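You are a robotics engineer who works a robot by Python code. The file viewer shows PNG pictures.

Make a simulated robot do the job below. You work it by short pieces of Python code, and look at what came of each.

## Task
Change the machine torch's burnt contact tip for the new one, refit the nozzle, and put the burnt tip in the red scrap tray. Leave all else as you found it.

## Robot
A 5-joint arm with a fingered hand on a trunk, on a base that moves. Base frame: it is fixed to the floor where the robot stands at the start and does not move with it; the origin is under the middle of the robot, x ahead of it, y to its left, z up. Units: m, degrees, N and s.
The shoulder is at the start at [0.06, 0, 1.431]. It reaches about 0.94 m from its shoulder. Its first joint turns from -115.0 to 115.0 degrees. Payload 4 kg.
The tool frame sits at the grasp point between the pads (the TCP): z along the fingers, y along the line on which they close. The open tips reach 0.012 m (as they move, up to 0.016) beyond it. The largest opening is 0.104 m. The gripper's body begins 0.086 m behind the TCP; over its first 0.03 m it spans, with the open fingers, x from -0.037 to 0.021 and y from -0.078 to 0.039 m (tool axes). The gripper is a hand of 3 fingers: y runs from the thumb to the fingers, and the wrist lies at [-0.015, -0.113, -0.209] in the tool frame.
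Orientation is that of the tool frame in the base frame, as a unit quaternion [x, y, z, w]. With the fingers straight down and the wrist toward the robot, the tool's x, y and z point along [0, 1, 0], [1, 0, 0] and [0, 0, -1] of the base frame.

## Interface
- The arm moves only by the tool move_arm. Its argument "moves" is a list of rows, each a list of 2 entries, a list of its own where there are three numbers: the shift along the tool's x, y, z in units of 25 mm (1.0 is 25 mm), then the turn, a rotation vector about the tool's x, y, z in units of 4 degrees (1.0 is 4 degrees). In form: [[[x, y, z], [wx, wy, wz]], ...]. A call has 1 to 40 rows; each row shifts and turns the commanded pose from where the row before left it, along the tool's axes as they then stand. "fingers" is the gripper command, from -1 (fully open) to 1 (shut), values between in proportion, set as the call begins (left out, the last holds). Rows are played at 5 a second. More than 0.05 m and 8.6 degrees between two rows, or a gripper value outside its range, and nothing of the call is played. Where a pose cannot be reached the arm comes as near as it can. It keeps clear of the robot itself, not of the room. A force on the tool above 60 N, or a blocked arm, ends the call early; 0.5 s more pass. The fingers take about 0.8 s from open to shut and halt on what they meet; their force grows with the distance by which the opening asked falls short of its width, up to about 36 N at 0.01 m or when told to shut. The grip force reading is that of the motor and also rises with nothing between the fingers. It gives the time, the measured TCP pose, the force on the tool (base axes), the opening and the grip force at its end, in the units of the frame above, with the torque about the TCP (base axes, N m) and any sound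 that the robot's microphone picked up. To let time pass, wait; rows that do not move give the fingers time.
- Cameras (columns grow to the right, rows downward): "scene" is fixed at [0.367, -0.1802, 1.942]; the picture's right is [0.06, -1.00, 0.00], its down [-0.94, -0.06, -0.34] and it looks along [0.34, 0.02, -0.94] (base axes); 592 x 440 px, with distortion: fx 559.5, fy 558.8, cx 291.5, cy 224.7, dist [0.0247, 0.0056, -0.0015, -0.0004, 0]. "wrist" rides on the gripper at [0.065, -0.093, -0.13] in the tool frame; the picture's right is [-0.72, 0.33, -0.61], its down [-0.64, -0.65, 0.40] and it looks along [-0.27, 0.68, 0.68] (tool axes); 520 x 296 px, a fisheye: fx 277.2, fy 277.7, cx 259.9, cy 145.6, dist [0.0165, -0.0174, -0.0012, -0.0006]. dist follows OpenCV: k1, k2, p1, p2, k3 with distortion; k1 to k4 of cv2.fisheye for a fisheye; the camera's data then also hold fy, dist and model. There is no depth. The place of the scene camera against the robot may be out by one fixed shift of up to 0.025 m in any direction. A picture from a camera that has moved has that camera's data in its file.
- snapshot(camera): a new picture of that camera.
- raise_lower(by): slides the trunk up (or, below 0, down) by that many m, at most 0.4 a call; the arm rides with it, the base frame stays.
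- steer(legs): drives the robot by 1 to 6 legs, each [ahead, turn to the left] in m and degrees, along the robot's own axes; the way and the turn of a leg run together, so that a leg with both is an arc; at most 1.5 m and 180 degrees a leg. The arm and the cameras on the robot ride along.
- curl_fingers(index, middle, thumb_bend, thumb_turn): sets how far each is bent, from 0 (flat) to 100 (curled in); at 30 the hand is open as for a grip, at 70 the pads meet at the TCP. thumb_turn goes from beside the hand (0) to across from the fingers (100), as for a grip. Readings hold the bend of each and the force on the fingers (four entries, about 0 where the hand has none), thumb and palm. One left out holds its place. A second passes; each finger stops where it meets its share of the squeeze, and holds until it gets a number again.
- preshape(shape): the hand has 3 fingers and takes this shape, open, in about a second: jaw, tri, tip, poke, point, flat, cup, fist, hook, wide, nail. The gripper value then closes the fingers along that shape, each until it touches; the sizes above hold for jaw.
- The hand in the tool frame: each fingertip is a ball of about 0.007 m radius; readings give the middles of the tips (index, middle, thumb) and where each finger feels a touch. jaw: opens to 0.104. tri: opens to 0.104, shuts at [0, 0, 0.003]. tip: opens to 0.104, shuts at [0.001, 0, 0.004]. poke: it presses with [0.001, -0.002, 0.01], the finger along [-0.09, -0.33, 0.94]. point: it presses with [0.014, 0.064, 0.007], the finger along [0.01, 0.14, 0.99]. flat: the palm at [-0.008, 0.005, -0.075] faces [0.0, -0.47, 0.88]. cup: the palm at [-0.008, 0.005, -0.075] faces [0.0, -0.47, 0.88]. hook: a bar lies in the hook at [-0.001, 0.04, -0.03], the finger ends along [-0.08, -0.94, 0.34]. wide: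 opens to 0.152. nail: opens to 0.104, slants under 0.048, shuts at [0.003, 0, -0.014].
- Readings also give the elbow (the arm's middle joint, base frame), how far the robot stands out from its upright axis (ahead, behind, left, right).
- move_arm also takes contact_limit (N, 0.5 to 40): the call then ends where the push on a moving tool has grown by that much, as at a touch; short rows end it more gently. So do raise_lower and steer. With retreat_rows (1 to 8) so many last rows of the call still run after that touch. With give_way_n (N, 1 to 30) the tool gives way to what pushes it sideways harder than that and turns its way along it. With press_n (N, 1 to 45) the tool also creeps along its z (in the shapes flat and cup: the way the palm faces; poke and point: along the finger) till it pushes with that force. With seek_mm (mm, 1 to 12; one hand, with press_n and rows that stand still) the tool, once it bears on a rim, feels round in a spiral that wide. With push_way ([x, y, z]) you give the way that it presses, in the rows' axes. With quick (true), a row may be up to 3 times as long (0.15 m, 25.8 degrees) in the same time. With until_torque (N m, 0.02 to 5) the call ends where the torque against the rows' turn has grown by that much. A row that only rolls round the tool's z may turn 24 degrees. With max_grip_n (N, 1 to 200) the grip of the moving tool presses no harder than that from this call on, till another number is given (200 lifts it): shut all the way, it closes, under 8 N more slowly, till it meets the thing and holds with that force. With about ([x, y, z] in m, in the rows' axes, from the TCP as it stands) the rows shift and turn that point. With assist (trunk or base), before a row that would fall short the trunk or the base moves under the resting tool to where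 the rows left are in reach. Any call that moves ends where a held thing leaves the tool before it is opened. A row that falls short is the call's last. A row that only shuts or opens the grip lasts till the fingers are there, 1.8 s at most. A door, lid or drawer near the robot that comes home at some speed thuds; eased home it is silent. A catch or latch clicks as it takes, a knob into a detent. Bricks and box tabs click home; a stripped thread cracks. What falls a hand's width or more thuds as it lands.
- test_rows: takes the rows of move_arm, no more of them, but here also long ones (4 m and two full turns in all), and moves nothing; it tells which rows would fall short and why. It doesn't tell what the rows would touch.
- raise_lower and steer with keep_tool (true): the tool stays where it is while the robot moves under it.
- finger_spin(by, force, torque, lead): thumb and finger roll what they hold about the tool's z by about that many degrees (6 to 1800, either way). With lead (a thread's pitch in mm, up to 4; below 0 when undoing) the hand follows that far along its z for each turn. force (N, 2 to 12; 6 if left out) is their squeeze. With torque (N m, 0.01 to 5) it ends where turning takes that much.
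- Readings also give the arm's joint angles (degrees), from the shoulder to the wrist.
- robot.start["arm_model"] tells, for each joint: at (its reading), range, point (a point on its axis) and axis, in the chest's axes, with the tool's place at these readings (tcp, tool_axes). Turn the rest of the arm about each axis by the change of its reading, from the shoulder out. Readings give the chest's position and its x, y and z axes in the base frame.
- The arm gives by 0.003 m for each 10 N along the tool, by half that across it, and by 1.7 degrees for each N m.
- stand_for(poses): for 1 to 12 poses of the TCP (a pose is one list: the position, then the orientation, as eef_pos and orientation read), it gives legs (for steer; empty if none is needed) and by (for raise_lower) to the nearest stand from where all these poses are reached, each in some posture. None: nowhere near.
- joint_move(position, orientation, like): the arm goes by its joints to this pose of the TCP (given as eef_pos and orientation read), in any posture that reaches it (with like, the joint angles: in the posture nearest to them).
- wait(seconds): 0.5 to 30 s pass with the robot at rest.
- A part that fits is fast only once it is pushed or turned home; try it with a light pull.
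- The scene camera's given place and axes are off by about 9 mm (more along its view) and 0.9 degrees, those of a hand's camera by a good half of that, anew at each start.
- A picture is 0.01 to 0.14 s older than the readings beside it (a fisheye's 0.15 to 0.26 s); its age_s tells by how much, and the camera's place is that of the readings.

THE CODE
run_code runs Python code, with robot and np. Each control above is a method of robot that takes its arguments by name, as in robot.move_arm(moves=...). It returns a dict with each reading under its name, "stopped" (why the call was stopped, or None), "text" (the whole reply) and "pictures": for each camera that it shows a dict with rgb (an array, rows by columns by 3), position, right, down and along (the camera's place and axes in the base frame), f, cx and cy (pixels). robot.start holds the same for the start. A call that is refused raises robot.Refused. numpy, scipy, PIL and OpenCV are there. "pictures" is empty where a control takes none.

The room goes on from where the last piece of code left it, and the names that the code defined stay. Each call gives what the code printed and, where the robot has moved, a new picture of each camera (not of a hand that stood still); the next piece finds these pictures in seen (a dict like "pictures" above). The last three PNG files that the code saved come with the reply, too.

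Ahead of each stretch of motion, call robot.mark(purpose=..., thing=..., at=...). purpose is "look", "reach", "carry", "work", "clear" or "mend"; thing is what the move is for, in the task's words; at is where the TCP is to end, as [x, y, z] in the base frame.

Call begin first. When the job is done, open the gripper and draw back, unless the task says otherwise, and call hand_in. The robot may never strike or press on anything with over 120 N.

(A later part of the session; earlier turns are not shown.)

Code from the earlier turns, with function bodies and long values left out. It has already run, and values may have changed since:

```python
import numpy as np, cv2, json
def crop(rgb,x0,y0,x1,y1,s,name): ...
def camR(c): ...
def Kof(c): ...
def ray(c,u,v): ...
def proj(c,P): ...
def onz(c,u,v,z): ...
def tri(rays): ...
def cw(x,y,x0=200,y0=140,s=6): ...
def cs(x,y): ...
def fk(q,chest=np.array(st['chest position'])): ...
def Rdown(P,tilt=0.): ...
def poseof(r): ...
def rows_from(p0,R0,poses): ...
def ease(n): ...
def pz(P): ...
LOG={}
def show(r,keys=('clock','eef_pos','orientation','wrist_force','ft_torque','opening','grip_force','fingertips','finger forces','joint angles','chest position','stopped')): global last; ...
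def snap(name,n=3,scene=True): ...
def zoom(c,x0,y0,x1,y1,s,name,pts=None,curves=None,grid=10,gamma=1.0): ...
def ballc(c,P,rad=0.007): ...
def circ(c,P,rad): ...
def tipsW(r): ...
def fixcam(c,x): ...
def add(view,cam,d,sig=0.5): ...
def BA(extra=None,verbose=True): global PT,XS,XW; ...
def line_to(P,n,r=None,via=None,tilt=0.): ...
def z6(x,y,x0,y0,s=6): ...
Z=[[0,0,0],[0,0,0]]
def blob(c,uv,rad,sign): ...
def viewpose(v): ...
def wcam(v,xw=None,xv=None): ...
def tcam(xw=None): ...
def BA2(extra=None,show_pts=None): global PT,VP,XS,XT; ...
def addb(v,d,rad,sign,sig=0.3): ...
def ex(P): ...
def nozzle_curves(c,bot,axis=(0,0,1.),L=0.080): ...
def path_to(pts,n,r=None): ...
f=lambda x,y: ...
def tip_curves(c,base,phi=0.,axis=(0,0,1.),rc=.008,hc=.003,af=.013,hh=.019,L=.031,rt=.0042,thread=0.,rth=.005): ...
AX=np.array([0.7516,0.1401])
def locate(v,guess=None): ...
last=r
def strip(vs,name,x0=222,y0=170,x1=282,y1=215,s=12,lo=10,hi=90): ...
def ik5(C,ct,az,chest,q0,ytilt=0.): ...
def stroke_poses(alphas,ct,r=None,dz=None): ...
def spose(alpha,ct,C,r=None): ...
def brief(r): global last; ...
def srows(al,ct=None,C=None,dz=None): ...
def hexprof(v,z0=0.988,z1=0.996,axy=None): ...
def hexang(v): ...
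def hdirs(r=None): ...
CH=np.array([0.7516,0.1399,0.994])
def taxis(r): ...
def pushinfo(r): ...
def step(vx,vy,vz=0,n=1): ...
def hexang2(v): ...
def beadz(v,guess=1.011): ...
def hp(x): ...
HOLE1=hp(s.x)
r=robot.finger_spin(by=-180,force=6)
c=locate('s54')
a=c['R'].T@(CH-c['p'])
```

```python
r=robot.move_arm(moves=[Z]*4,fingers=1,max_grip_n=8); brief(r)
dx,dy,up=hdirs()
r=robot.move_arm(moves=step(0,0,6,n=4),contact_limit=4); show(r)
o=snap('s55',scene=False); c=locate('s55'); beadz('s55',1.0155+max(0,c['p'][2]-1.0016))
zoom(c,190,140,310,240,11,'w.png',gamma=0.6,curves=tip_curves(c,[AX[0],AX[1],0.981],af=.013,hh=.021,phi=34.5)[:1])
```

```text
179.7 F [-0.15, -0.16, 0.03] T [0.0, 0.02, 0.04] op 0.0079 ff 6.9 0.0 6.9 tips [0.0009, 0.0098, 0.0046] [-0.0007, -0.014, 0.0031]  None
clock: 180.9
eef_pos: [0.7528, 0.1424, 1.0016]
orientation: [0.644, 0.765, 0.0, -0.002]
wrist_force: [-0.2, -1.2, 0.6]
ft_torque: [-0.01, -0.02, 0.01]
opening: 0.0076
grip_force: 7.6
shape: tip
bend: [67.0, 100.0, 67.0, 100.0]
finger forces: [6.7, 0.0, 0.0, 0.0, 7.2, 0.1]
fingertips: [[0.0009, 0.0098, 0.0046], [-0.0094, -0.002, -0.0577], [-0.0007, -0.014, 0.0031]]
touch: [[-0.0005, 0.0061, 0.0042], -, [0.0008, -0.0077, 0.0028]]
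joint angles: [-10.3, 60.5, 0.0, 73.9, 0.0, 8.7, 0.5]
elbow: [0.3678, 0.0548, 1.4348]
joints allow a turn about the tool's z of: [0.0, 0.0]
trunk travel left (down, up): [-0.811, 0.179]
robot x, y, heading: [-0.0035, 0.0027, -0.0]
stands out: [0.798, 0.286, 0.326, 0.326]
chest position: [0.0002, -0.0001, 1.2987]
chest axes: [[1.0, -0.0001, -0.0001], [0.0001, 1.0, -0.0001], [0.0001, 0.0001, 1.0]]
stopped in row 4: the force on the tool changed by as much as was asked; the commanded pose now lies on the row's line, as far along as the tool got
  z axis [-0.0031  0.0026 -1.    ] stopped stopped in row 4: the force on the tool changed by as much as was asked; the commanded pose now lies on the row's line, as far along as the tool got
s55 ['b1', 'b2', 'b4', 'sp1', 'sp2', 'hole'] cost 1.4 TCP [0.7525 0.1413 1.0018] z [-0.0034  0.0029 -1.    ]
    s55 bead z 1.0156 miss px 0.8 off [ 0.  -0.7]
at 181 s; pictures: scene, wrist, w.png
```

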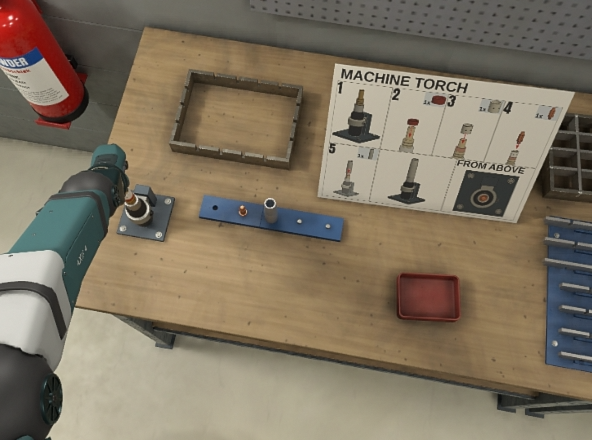

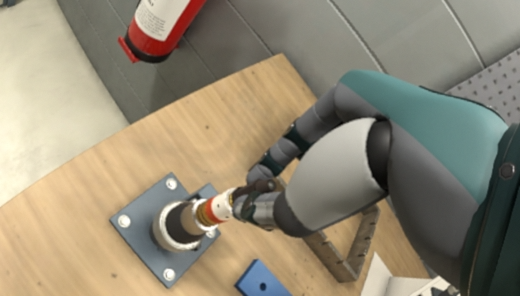

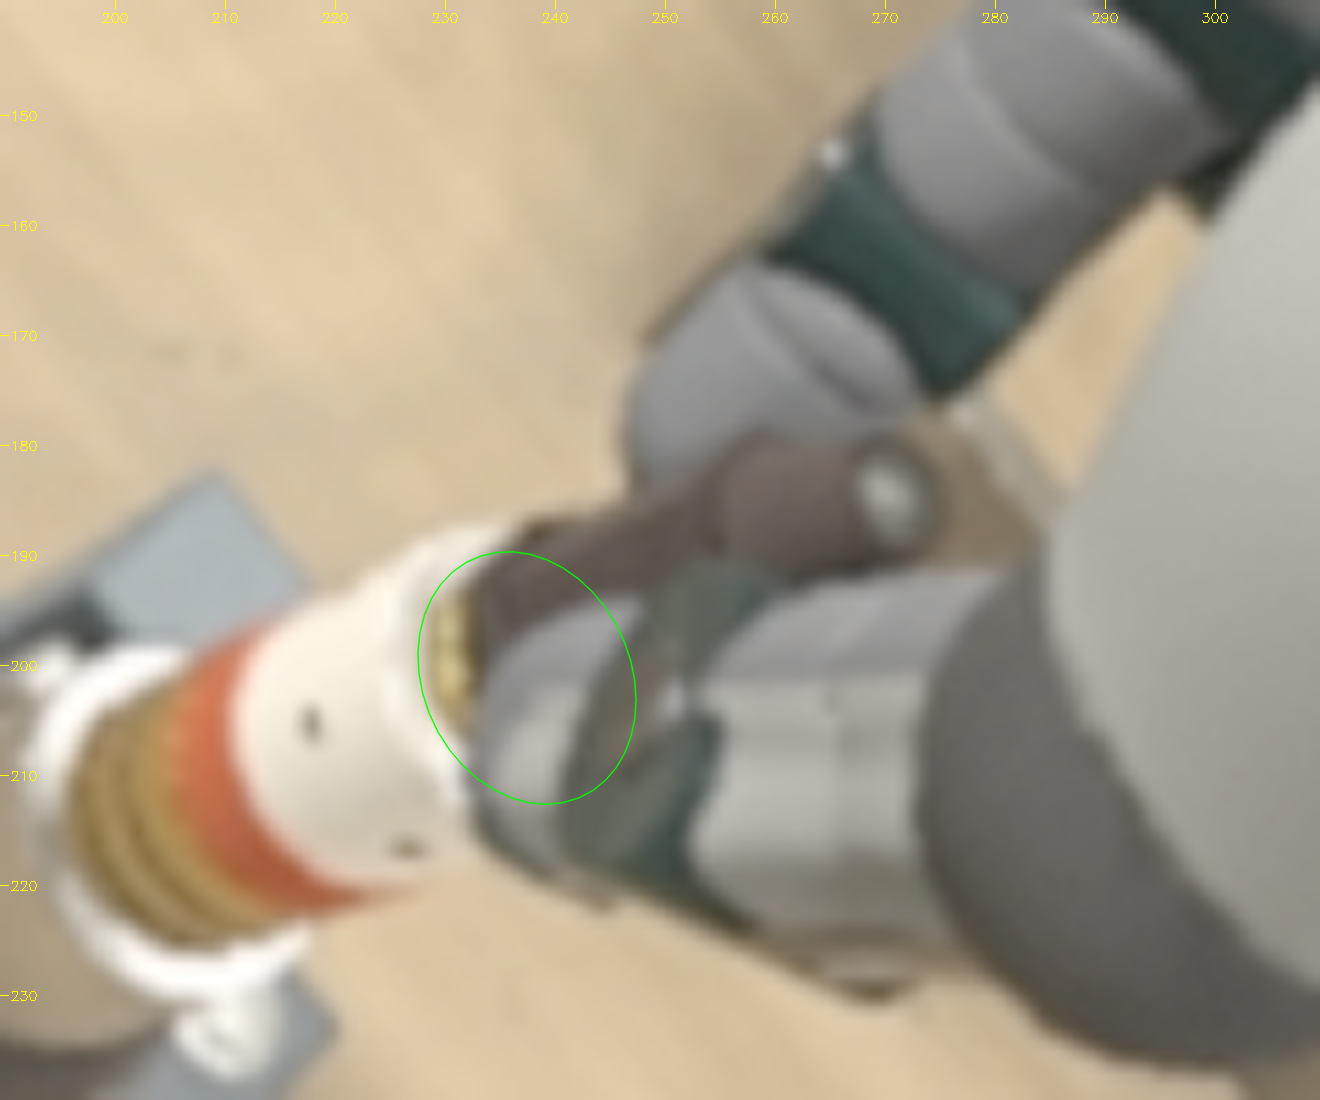

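```python
def spinrep(r): brief(r); print('   ',r['text'].split('chest axes')[1].split('\n')[1:])
r=robot.finger_spin(by=-200,force=8); spinrep(r)
o=snap('s56',scene=False); c=locate('s56'); a=c['R'].T@(CH-c['p']); print('axis in tool',a.round(4)); beadz('s56',1.0165)
zoom(c,190,140,310,240,11,'w.png',gamma=0.6,curves=tip_curves(c,[AX[0],AX[1],0.981],af=.013,hh=.021,phi=34.5)[:1])
```

```text
195.6 F [-0.6, -0.9, -0.6] T [0.01, -0.01, -0.01] op 0.0162 ff 0.0 0.0 0.0 tips [0.0008, 0.0151, 0.0041] [-0.0007, -0.0173, 0.0032]  None
    ['fingers rolled: -200.0', 'strokes: 7']
s56 ['b1', 'b2', 'b4', 'sp1', 'sp2', 'hole'] cost 1.1 TCP [0.7523 0.1409 1.0021] z [-0.0026  0.0048 -1.    ]
axis in tool [-0.0009 -0.0008  0.0081]
    s56 bead z 1.0166 miss px 0.2 off [-0.1 -0.1]
at 196 s; pictures: scene, wrist, w.png
```

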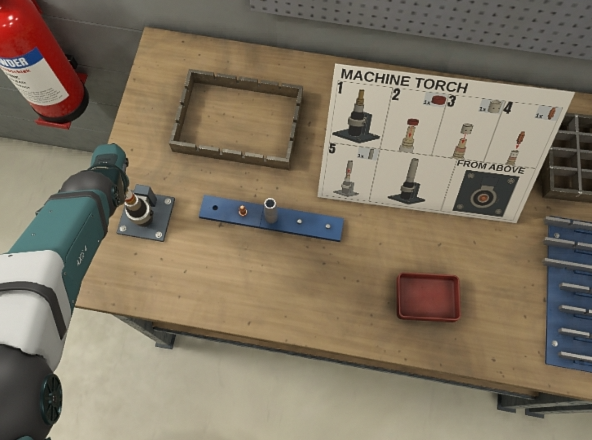

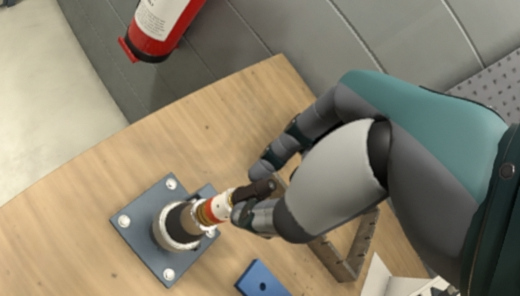

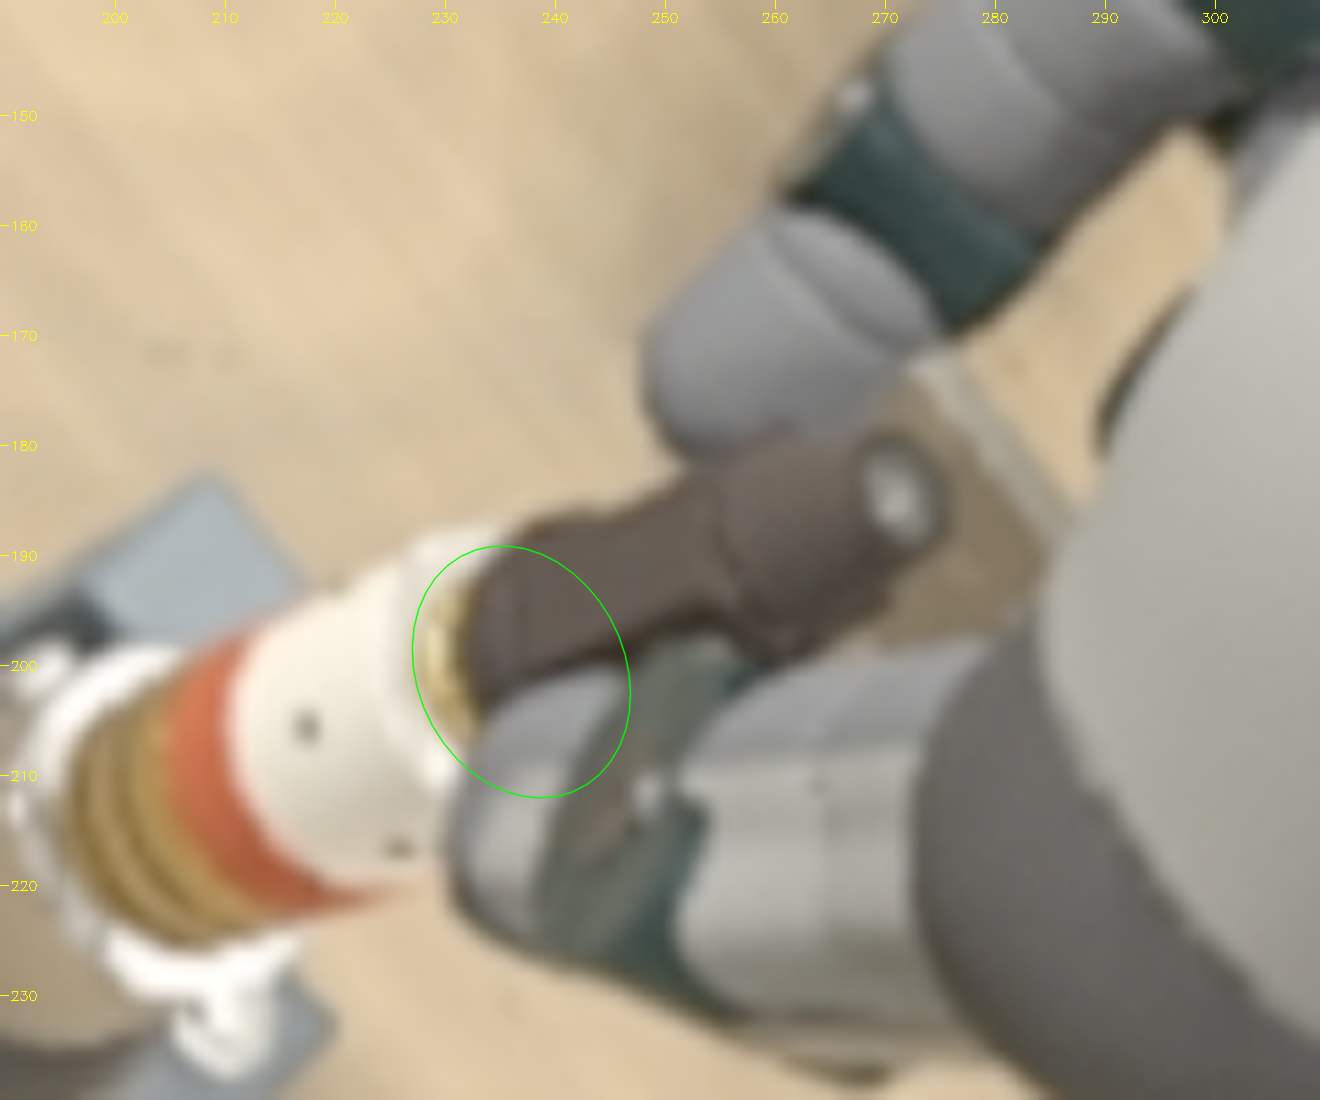

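```python
r=robot.move_arm(moves=[Z]*4,fingers=1,max_grip_n=8); brief(r)
o=snap('s57',scene=False); c=locate('s57'); beadz('s57',1.0165)
zoom(c,190,140,310,240,11,'w0.png',gamma=0.6)
r=robot.move_arm(moves=step(0,0,8,n=4),contact_limit=4); show(r)
o=snap('s58',scene=False); c=locate('s58'); beadz('s58',1.0165+max(0,c['p'][2]-1.002))
zoom(c,190,140,310,240,11,'w.png',gamma=0.6,curves=tip_curves(c,[AX[0],AX[1],0.981],af=.013,hh=.021,phi=34.5)[:1])
```

```text
197.3 F [0.04, -0.33, 0.24] T [-0.03, 0.05, -0.01] op 0.0072 ff 7.6 0.1 7.9 tips [0.0013, 0.01, 0.0038] [0.0001, -0.0131, 0.0033]  None
s57 ['b1', 'b2', 'b4', 'sp1', 'sp2', 'hole'] cost 1.0 TCP [0.7524 0.1409 1.002 ] z [-0.0022  0.0048 -1.    ]
    s57 bead z 1.0165 miss px 0.1 off [-0.  -0.1]
clock: 198.4
eef_pos: [0.7529, 0.141, 1.0021]
orientation: [0.644, 0.765, 0.0, -0.002]
wrist_force: [-1.3, -0.2, 0.4]
ft_torque: [0.02, -0.04, 0.0]
opening: 0.007
grip_force: 8.3
shape: tip
bend: [67.0, 100.0, 67.0, 100.0]
finger forces: [7.2, 0.1, 0.0, 0.1, 7.8, 0.1]
fingertips: [[0.0013, 0.01, 0.0038], [-0.0089, -0.0032, -0.0574], [0.0001, -0.0131, 0.0033]]
touch: [[0.0004, 0.005, 0.004], -, [0.0003, -0.0068, 0.0034]]
joint angles: [-10.3, 60.4, 0.0, 73.9, 0.0, 8.8, 0.5]
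elbow: [0.3678, 0.0548, 1.4348]
joints allow a turn about the tool's z of: [0.0, 0.0]
trunk travel left (down, up): [-0.811, 0.179]
robot x, y, heading: [-0.0035, 0.0027, -0.0]
stands out: [0.798, 0.286, 0.326, 0.326]
chest position: [0.0002, 0.0, 1.2987]
chest axes: [[1.0, 0.0, -0.0002], [0.0, 1.0, -0.0001], [0.0002, 0.0001, 1.0]]
stopped in row 3: the force on the tool changed by as much as was asked; the commanded pose now lies on the row's line, as far along as the tool got
  z axis [-0.0031  0.0026 -1.    ] stopped stopped in row 3: the force on the tool changed by as much as was asked; the commanded pose now lies on the row's line, as far along as the tool got
s58 ['b1', 'b2', 'b4', 'sp1', 'sp2', 'hole'] cost 1.2 TCP [0.7526 0.1409 1.0026] z [-0.0018  0.0048 -1.    ]
    s58 bead z 1.0165 miss px 0.1 off [-0.2 -0.2]
at 198 s; pictures: scene, wrist, w0.png, w.png
```

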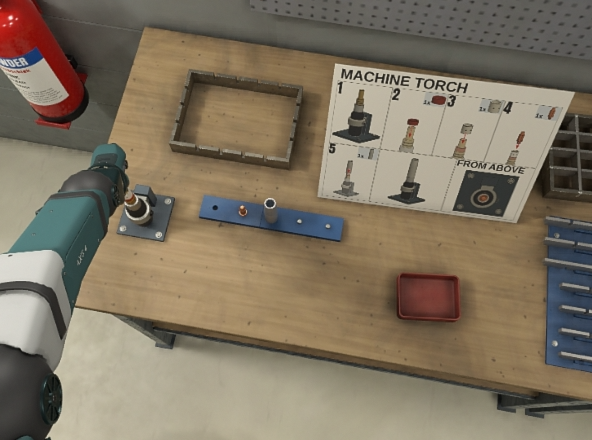

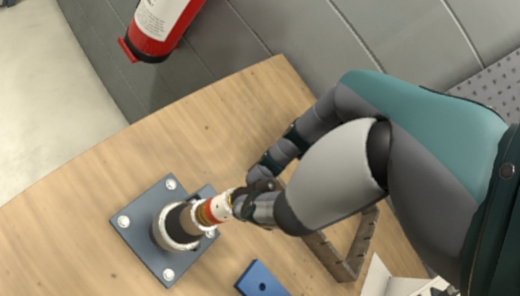

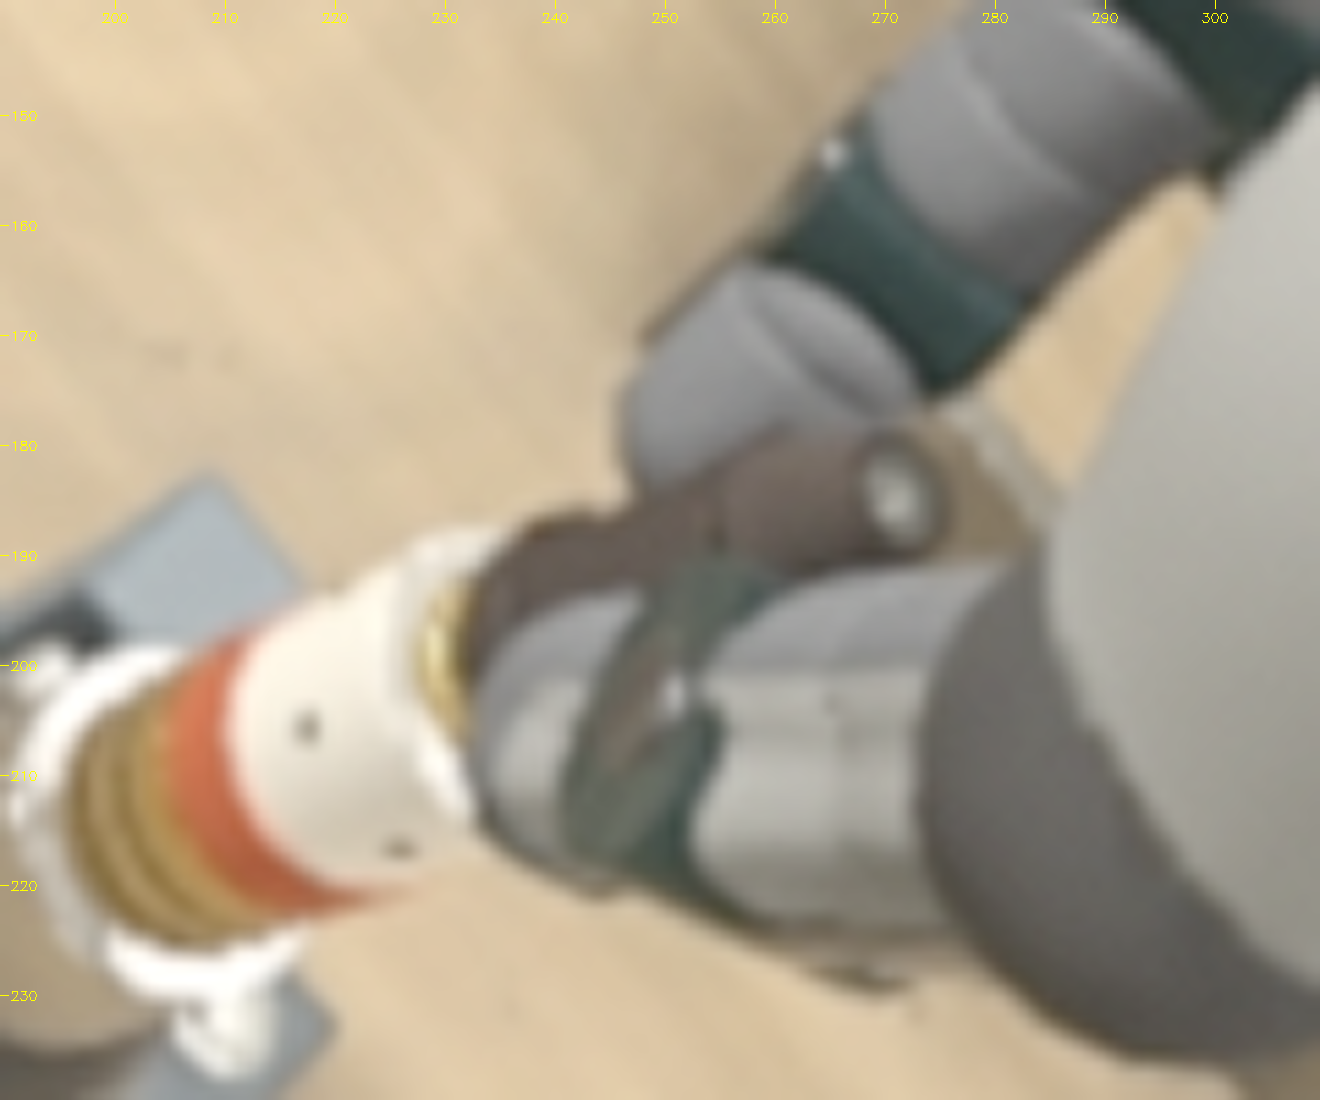

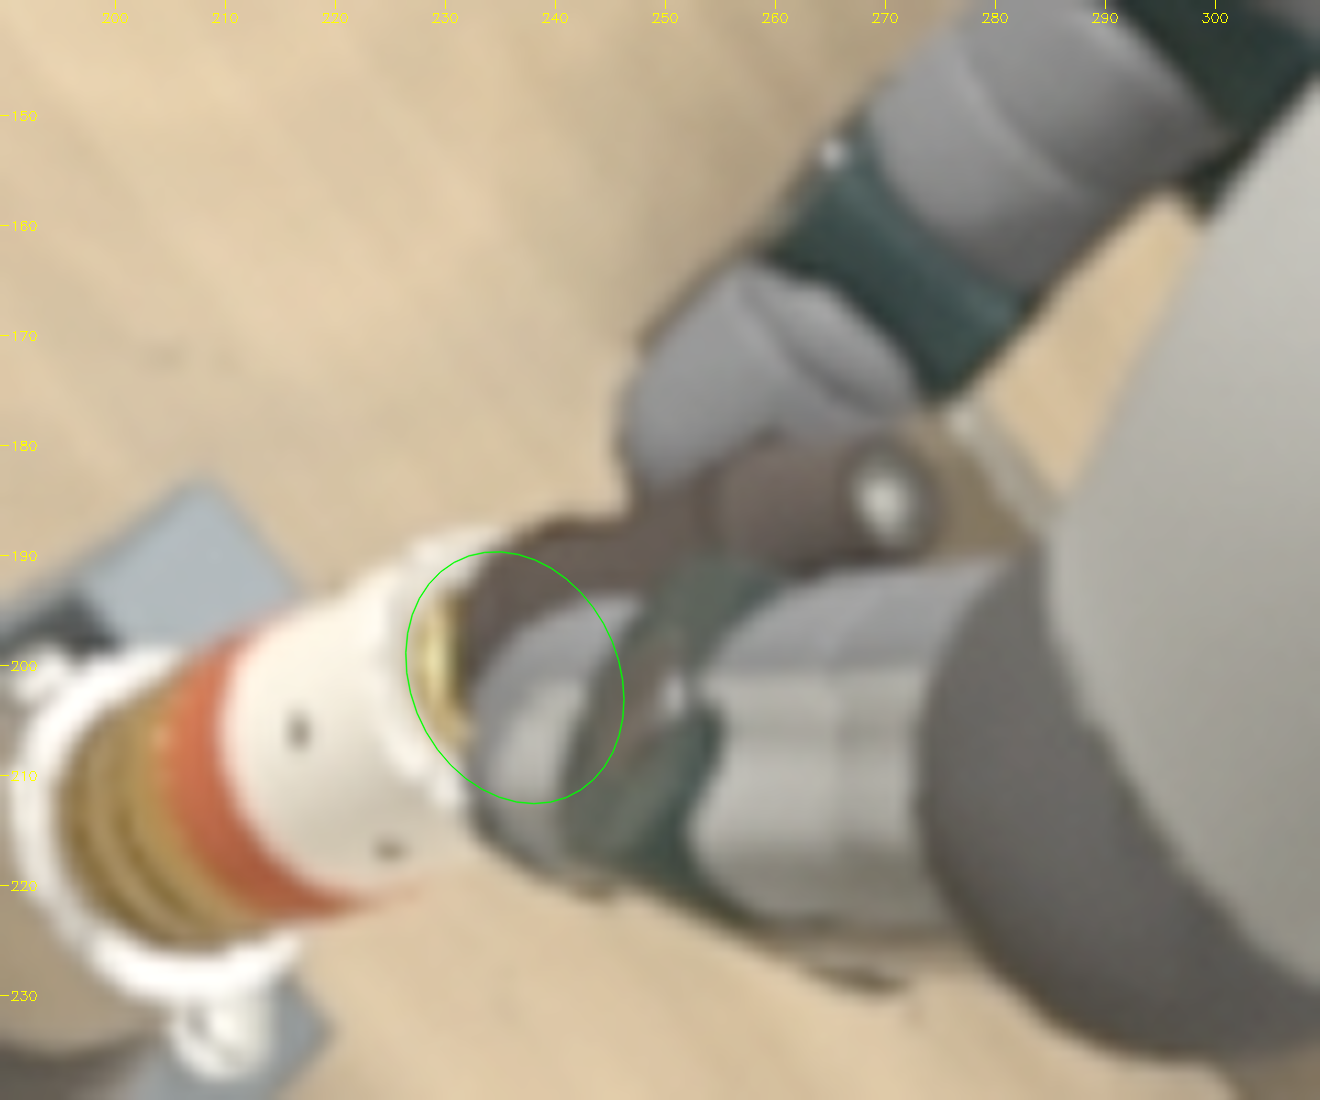

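```python
def beadz(v,guess=1.011):
    c=wcam(v); uv=blob(c,proj(c,np.r_[AX,guess]),5,1); h=blob(c,proj(c,HOLE1),3,-1)
    zs=np.linspace(1.0,1.04,401); off=np.array(h)-proj(c,HOLE1)
    e=np.linalg.norm(proj(c,[np.r_[AX,z] for z in zs])+off-uv,axis=1); print('   ',v,'bead z',zs[e.argmin()].round(4),'miss px',e.min().round(1),'off',off.round(1))
    return zs[e.argmin()],e.min()
bz=1.0165; n=59
for i in range(2):
    r=robot.finger_spin(by=-190,force=8); spinrep(r)
    v='s%d'%n; n+=1; o=snap(v,scene=False); c=locate(v); z,miss=beadz(v,bz+.001)
    rise=z-bz; bz=z
    if r['stopped'] or rise<0.0005 or miss>1.2: break
zoom(c,190,140,310,240,11,'w.png',gamma=0.6,curves=tip_curves(c,[AX[0],AX[1],0.981],af=.013,hh=.021,phi=34.5)[:1])
```

```text
213.1 F [-0.7, -0.1, -0.9] T [0.03, -0.01, 0.03] op 0.0147 ff 0.0 0.0 0.0 tips [0.0006, 0.0142, 0.0036] [0.0005, -0.0174, 0.0033]  None
    ['fingers rolled: -194.0', 'strokes: 7']
s59 ['b1', 'b2', 'b4', 'sp1', 'sp2', 'hole'] cost 1.1 TCP [0.7521 0.1404 1.0025] z [-0.0029  0.0041 -1.    ]
    s59 bead z 1.0176 miss px 0.6 off [-0.2 -0.2]
220.0 F [-0.24, 0.37, 0.2] T [-0.02, 0.01, -0.02] op 0.0174 ff 0.0 0.1 0.1 tips [0.0083, 0.0139, 0.0041] [-0.0059, -0.0155, 0.0035]  it turns too hard, or the strokes slip, at about 0.08 N m
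    ['fingers rolled: -54.0', 'strokes: 2', 'stopped: it turns too hard, or the strokes slip, at about 0.08 N m']
s60 ['b1', 'b2', 'b4', 'sp1', 'sp2', 'hole'] cost 1.2 TCP [0.7523 0.14   1.0034] z [-0.0018  0.003  -1.    ]
    s60 bead z 1.0174 miss px 0.1 off [-0.1 -0.3]
at 220 s; pictures: scene, wrist, w.png
```

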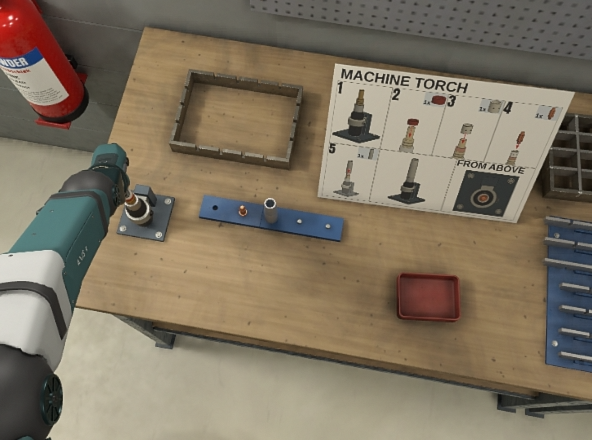

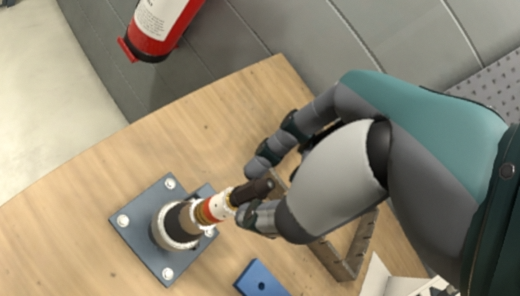

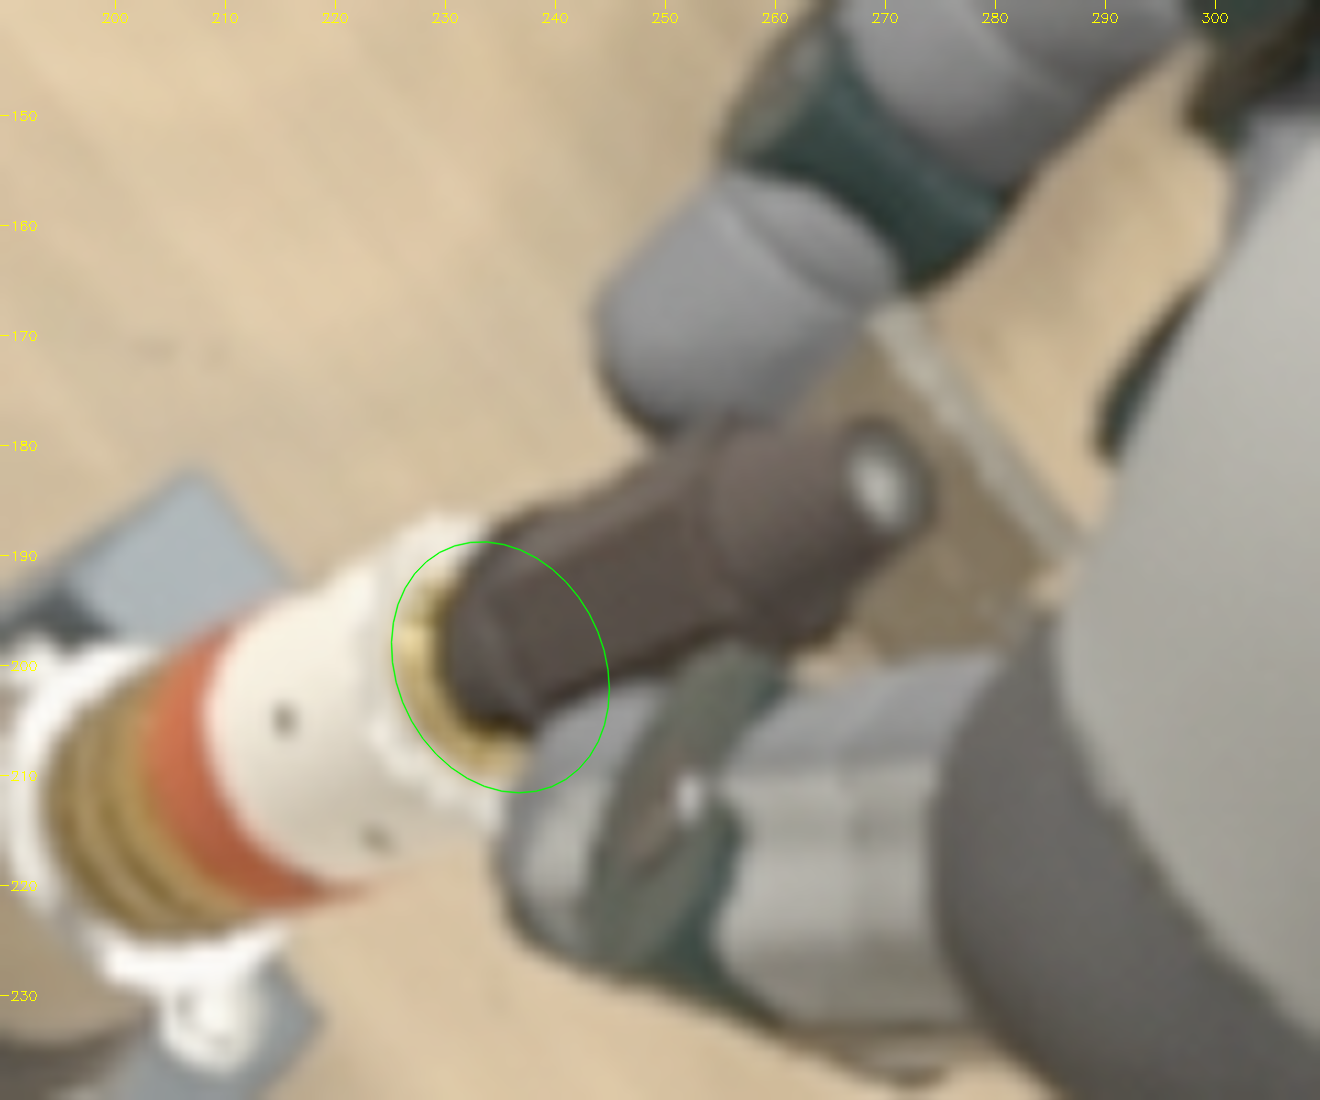

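```python
r=robot.move_arm(moves=[Z]*4,fingers=1,max_grip_n=8); brief(r)
o=snap('s61',scene=False); c=locate('s61'); beadz('s61',1.0175)
zoom(c,190,140,310,240,11,'w0.png',gamma=0.6)
r=robot.move_arm(moves=step(0,0,12,n=6),contact_limit=5); show(r)
o=snap('s62',scene=False); c=locate('s62'); beadz('s62',1.0175+max(0,c['p'][2]-1.0034))
zoom(c,190,140,310,240,11,'w.png',gamma=0.6,curves=tip_curves(c,[AX[0],AX[1],0.981],af=.013,hh=.021,phi=34.5)[:1])
```

```text
221.9 F [-1.38, -0.56, 0.07] T [-0.02, 0.02, 0.0] op 0.0101 ff 5.6 0.0 7.9 tips [0.0012, 0.0101, 0.0039] [-0.0005, -0.0131, 0.0028]  None
s61 ['b1', 'b2', 'b4', 'sp1', 'sp2', 'hole'] cost 1.7 TCP [0.7516 0.1403 1.0035] z [-0.0022  0.0047 -1.    ]
    s61 bead z 1.0177 miss px 0.0 off [ 0.2 -0. ]
clock: 223.2
eef_pos: [0.7524, 0.1399, 1.0057]
orientation: [0.644, 0.765, 0.0, -0.002]
wrist_force: [-1.1, 0.9, 0.2]
ft_torque: [-0.02, 0.0, 0.0]
opening: 0.0096
grip_force: 7.6
shape: tip
bend: [66.0, 100.0, 67.0, 100.0]
finger forces: [5.8, 0.0, 0.0, 0.0, 6.4, 0.1]
fingertips: [[0.0004, 0.0121, 0.0035], [-0.0082, -0.0024, -0.0585], [0.0004, -0.0113, 0.003]]
touch: [[0.0001, 0.0077, 0.0045], -, [0.0012, -0.0065, 0.0029]]
joint angles: [-10.2, 60.0, 0.0, 74.3, 0.0, 8.8, 0.5]
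elbow: [0.368, 0.0547, 1.4354]
joints allow a turn about the tool's z of: [0.0, 0.0]
trunk travel left (down, up): [-0.811, 0.179]
robot x, y, heading: [-0.0035, 0.0027, -0.0]
stands out: [0.797, 0.286, 0.326, 0.326]
chest position: [-0.0001, -0.0001, 1.2987]
chest axes: [[1.0, 0.0, 0.0001], [0.0, 1.0, -0.0001], [-0.0001, 0.0001, 1.0]]
stopped in row 4: the force on the tool changed by as much as was asked; the commanded pose now lies on the row's line, as far along as the tool got
  z axis [-0.0031  0.0026 -1.    ] stopped stopped in row 4: the force on the tool changed by as much as was asked; the commanded pose now lies on the row's line, as far along as the tool got
s62 ['b1', 'b2', 'b4', 'sp1', 'sp2', 'hole'] cost 1.5 TCP [0.7516 0.1404 1.0051] z [-0.0025  0.0057 -1.    ]
    s62 bead z 1.0196 miss px 2.0 off [ 0.5 -0.4]
at 223 s; pictures: scene, wrist, w0.png, w.png
```

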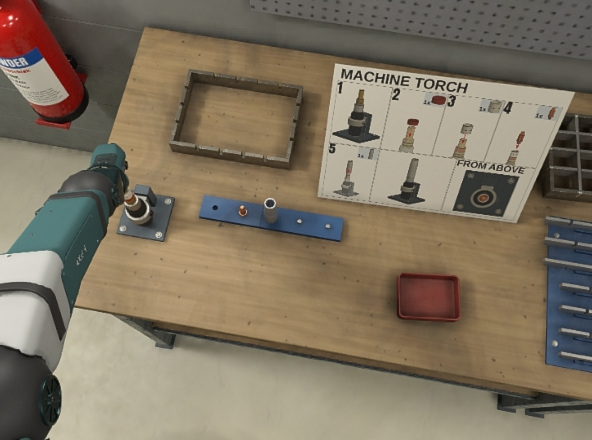

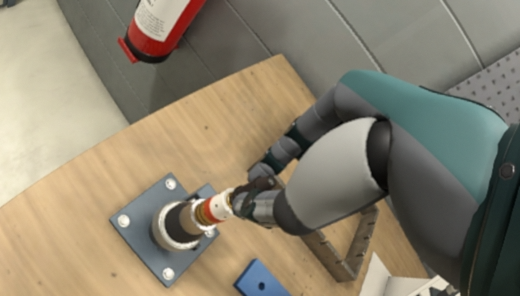

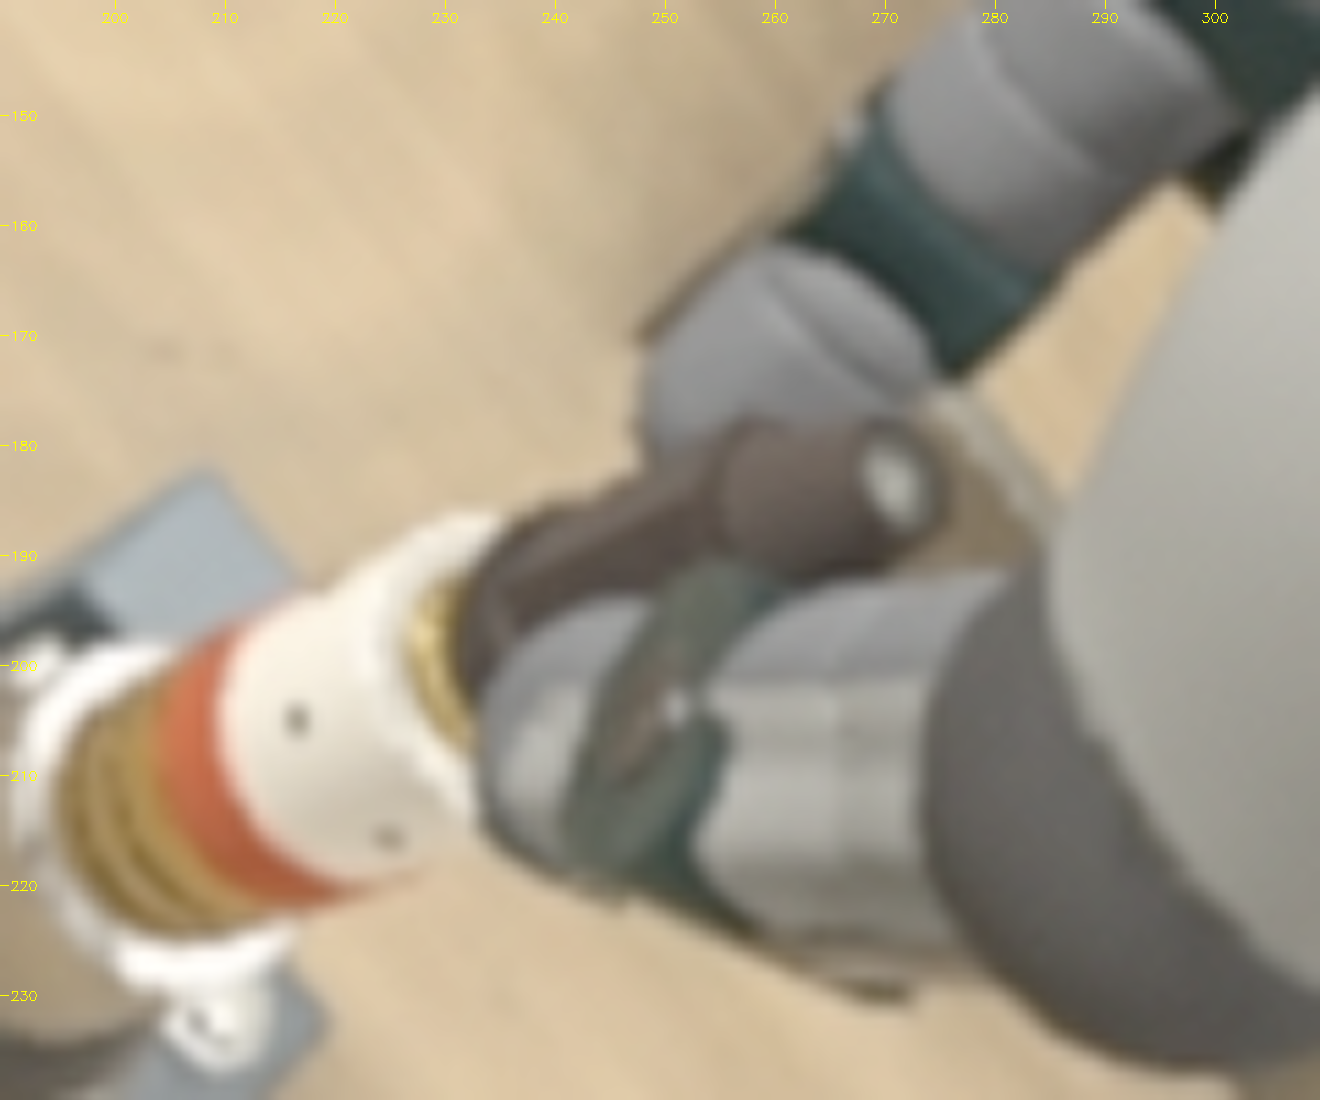

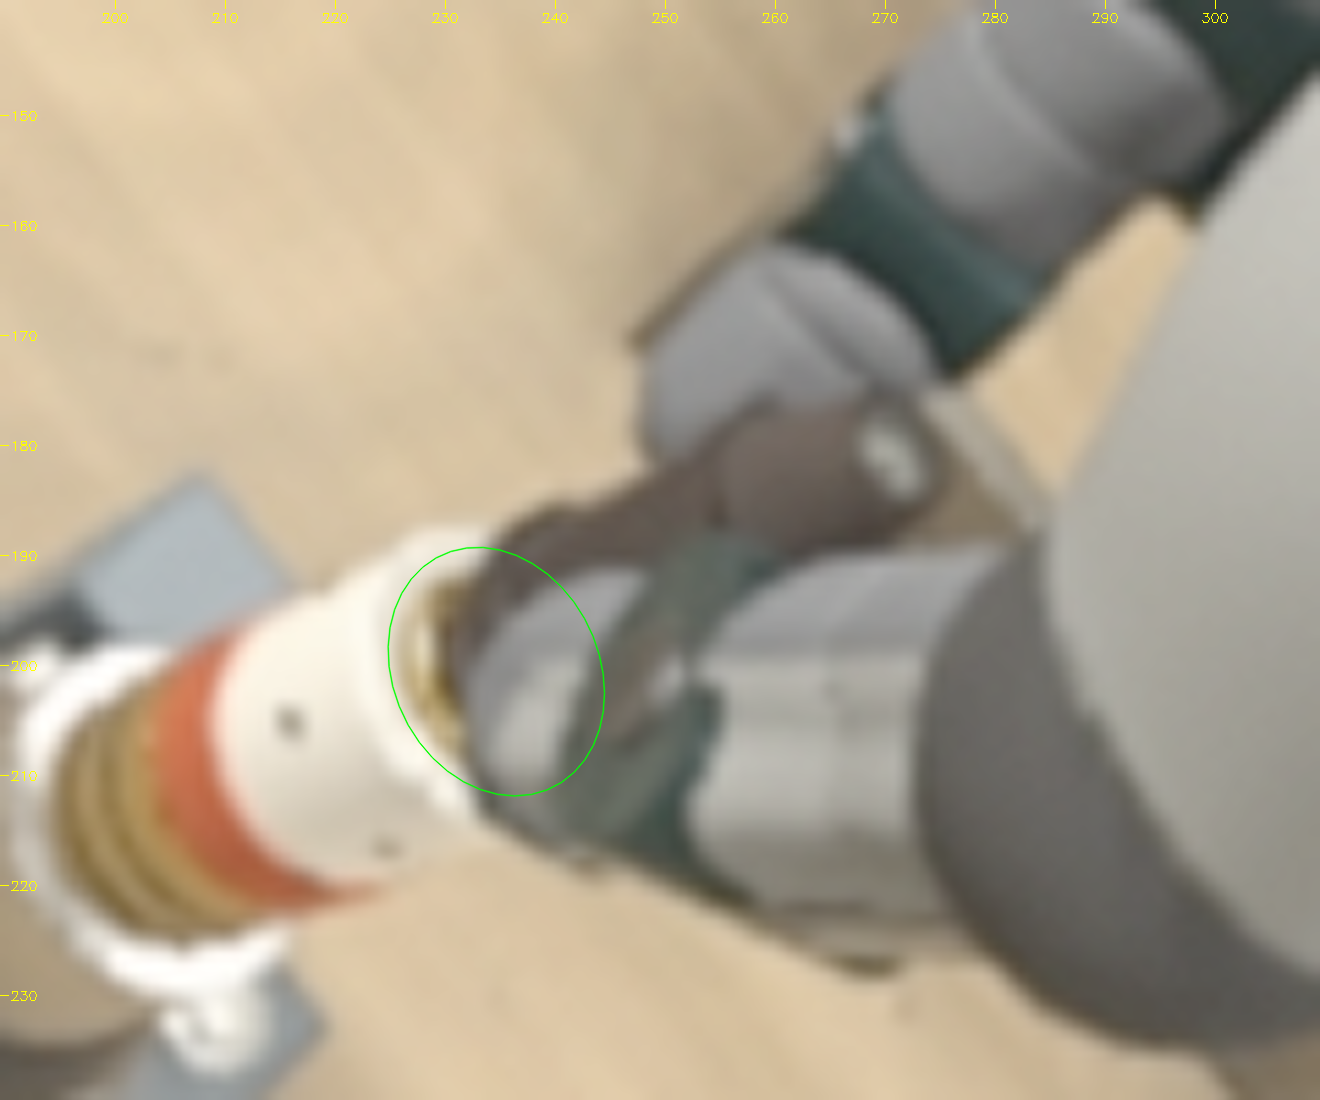

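```python
r=robot.move_arm(moves=step(0,0,24,n=6),contact_limit=6); show(r)
o=snap('s63'); c=locate('s63')
zoom(c,170,140,310,250,10,'w.png',gamma=0.7,curves=tip_curves(c,[AX[0],AX[1],0.981],af=.013,hh=.021,phi=34.5)[:1])
```

```text
clock: 224.8
eef_pos: [0.7506, 0.1397, 1.0267]
orientation: [0.644, 0.765, 0.0, -0.002]
wrist_force: [-0.1, 0.1, -0.1]
ft_torque: [0.01, 0.02, 0.03]
opening: 0.009
grip_force: 8.0
shape: tip
bend: [66.0, 100.0, 67.0, 100.0]
finger forces: [6.6, 0.1, 0.0, 0.0, 6.6, 0.0]
fingertips: [[0.0004, 0.0121, 0.0035], [-0.0079, -0.0013, -0.0592], [0.0014, -0.0114, 0.0033]]
touch: [[0.0002, 0.0074, 0.0043], -, [0.0021, -0.0065, 0.0028]]
joint angles: [-10.2, 57.4, 0.0, 75.2, 0.0, 10.5, 0.4]
elbow: [0.3639, 0.0529, 1.4489]
joints allow a turn about the tool's z of: [0.0, 0.0]
trunk travel left (down, up): [-0.811, 0.179]
robot x, y, heading: [-0.0035, 0.0027, -0.0]
stands out: [0.797, 0.286, 0.326, 0.326]
chest position: [-0.0001, 0.0, 1.2987]
chest axes: [[1.0, 0.0, 0.0001], [0.0, 1.0, -0.0001], [-0.0001, 0.0001, 1.0]]
  z axis [-0.0031  0.0026 -1.    ] stopped None
s63 ['b1', 'b2', 'b4', 'sp1', 'sp2', 'hole'] cost 2.1 TCP [0.7514 0.1398 1.0265] z [-0.0013  0.0056 -1.    ]
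at 225 s; pictures: scene, wrist, w.png
```

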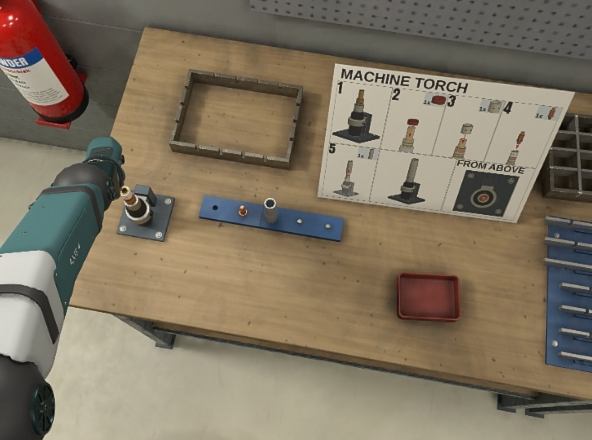

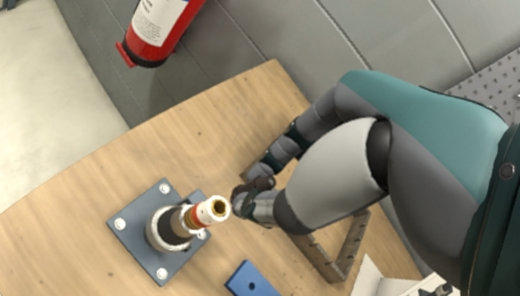

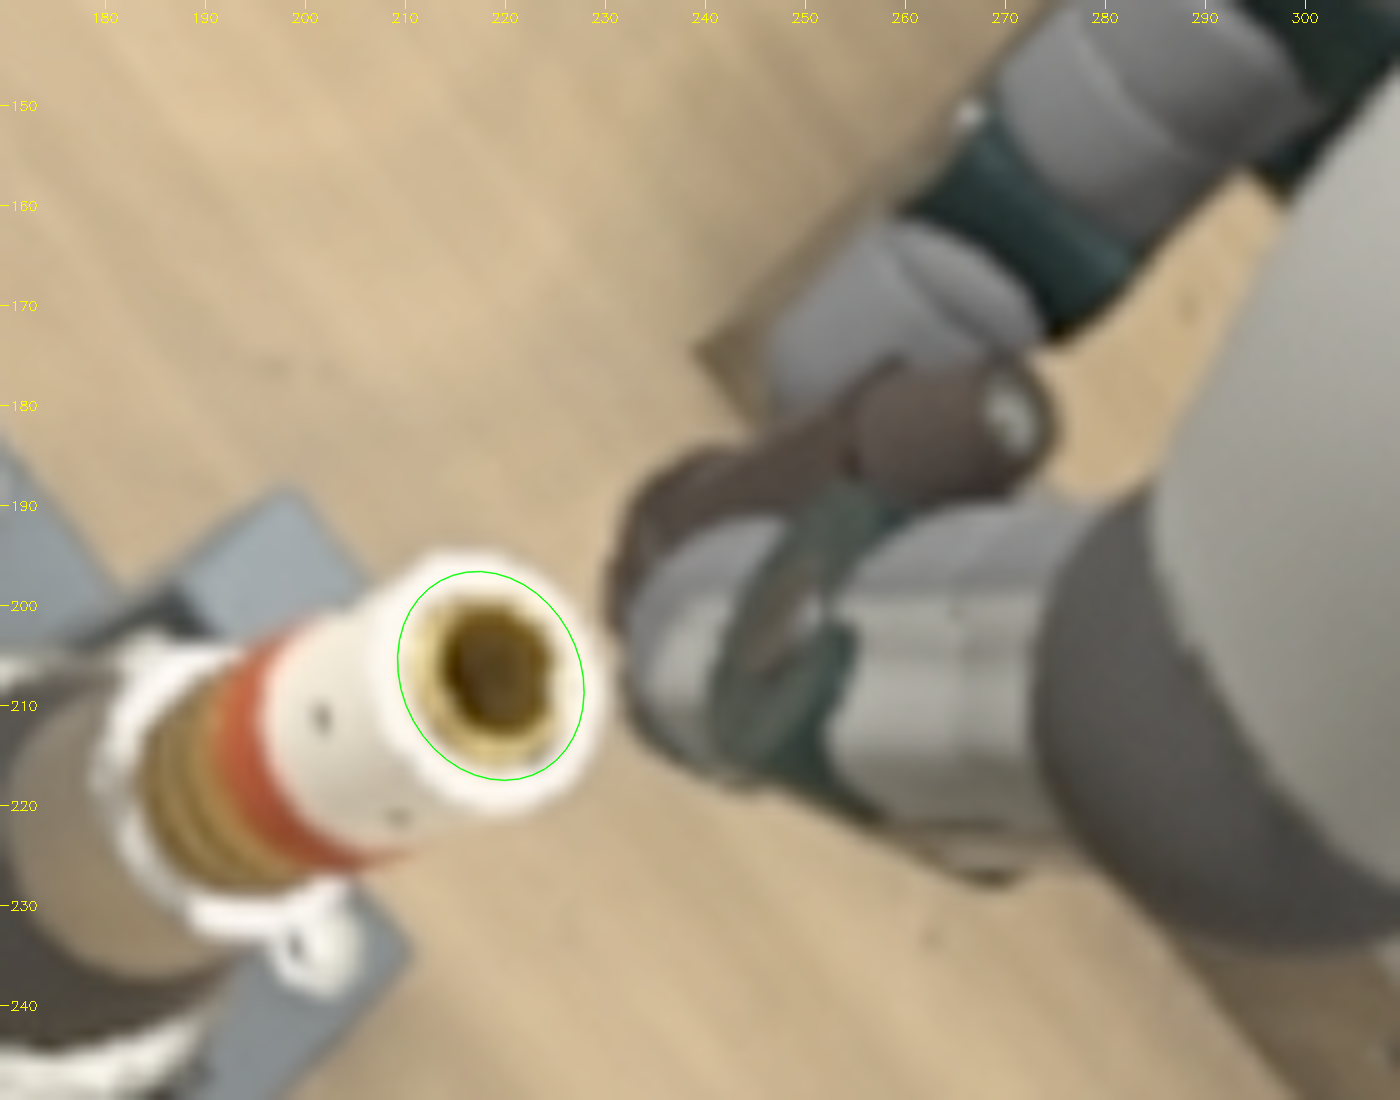

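```python
SC=fixcam(LOG['s63']['scene'],XS)
zoom(SC,385,262,475,332,12,'s.png')
for z in (0.82,0.845): print(z,[onz(SC,*p,z).round(3).tolist() for p in ((428,297),(398,274),(459,276),(460,320),(398,319))])
TR=onz(SC,428,296.5,0.83)
robot.mark(purpose='carry',thing='burnt contact tip',at=[TR[0],TR[1],0.85])
p0,_=poseof(last)
rows=path_to([p0+[0,-0.03,0.02],[0.74,-0.2,1.05],[TR[0]+0.02,TR[1]+0.03,1.02],[TR[0],TR[1],0.90]],24)
print(np.array([p for p,_ in path_to.poses])[::2].round(3),max(np.linalg.norm(x[0]) for x in rows)*.025)
t=robot.test_rows(moves=rows)['text']; print(t)
if 'every row is in reach' in t:
    r=robot.move_arm(moves=rows); show(r)
    o=snap('t1'); c=wcam('t1')
    zoom(c,60,100,340,296,5,'w.png',pts=[proj(c,[c['p'][0],c['p'][1],0.821])])
```

```text
0.82 [[0.629, -0.454, 0.82], [0.673, -0.393, 0.82], [0.677, -0.517, 0.82], [0.587, -0.516, 0.82], [0.58, -0.393, 0.82]]
0.845 [[0.623, -0.448, 0.845], [0.666, -0.388, 0.845], [0.67, -0.51, 0.845], [0.582, -0.509, 0.845], [0.575, -0.389, 0.845]]
[[ 0.75   0.126  1.031]
 [ 0.748  0.088  1.036]
 [ 0.744  0.04   1.039]
 [ 0.738 -0.017  1.04 ]
 [ 0.729 -0.081  1.038]
 [ 0.718 -0.148  1.033]
 [ 0.704 -0.216  1.025]
 [ 0.688 -0.281  1.013]
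 [ 0.671 -0.34   0.996]
 [ 0.655 -0.39   0.973]
 [ 0.64  -0.426  0.945]
 [ 0.631 -0.447  0.914]] 0.03486864837661856
every row is in reach
fingertips at the last pose, as now bent (base frame): [[0.639, -0.457, 0.897], [0.623, -0.455, 0.96], [0.622, -0.443, 0.898]]
clock: 230.0
eef_pos: [0.627, -0.4512, 0.9003]
orientation: [0.905, 0.426, -0.001, -0.003]
wrist_force: [-1.0, 0.0, -0.4]
ft_torque: [0.01, -0.01, 0.03]
opening: 0.009
grip_force: 7.8
shape: tip
bend: [66.0, 100.0, 67.0, 100.0]
finger forces: [6.5, 0.1, 0.0, 0.0, 6.6, 0.0]
fingertips: [[0.0007, 0.0108, 0.0039], [-0.0079, -0.0013, -0.0592], [0.0014, -0.0114, 0.0033]]
touch: [[0.0001, 0.0068, 0.0043], -, [0.0019, -0.0054, 0.0035]]
joint angles: [39.7, 76.7, 0.0, 59.2, 0.0, 7.4, -0.2]
elbow: [0.3208, -0.2156, 1.3406]
joints allow a turn about the tool's z of: [0.0, 0.0]
trunk travel left (down, up): [-0.811, 0.179]
robot x, y, heading: [-0.0035, 0.0027, -0.0]
stands out: [0.671, 0.286, 0.326, 0.495]
chest position: [0.0, -0.0003, 1.2987]
chest axes: [[1.0, 0.0, 0.0], [0.0, 1.0, 0.0001], [0.0, -0.0001, 1.0]]
  z axis [-0.0044  0.0046 -1.    ] stopped None
at 230 s; pictures: scene, wrist, s.png, w.png
```

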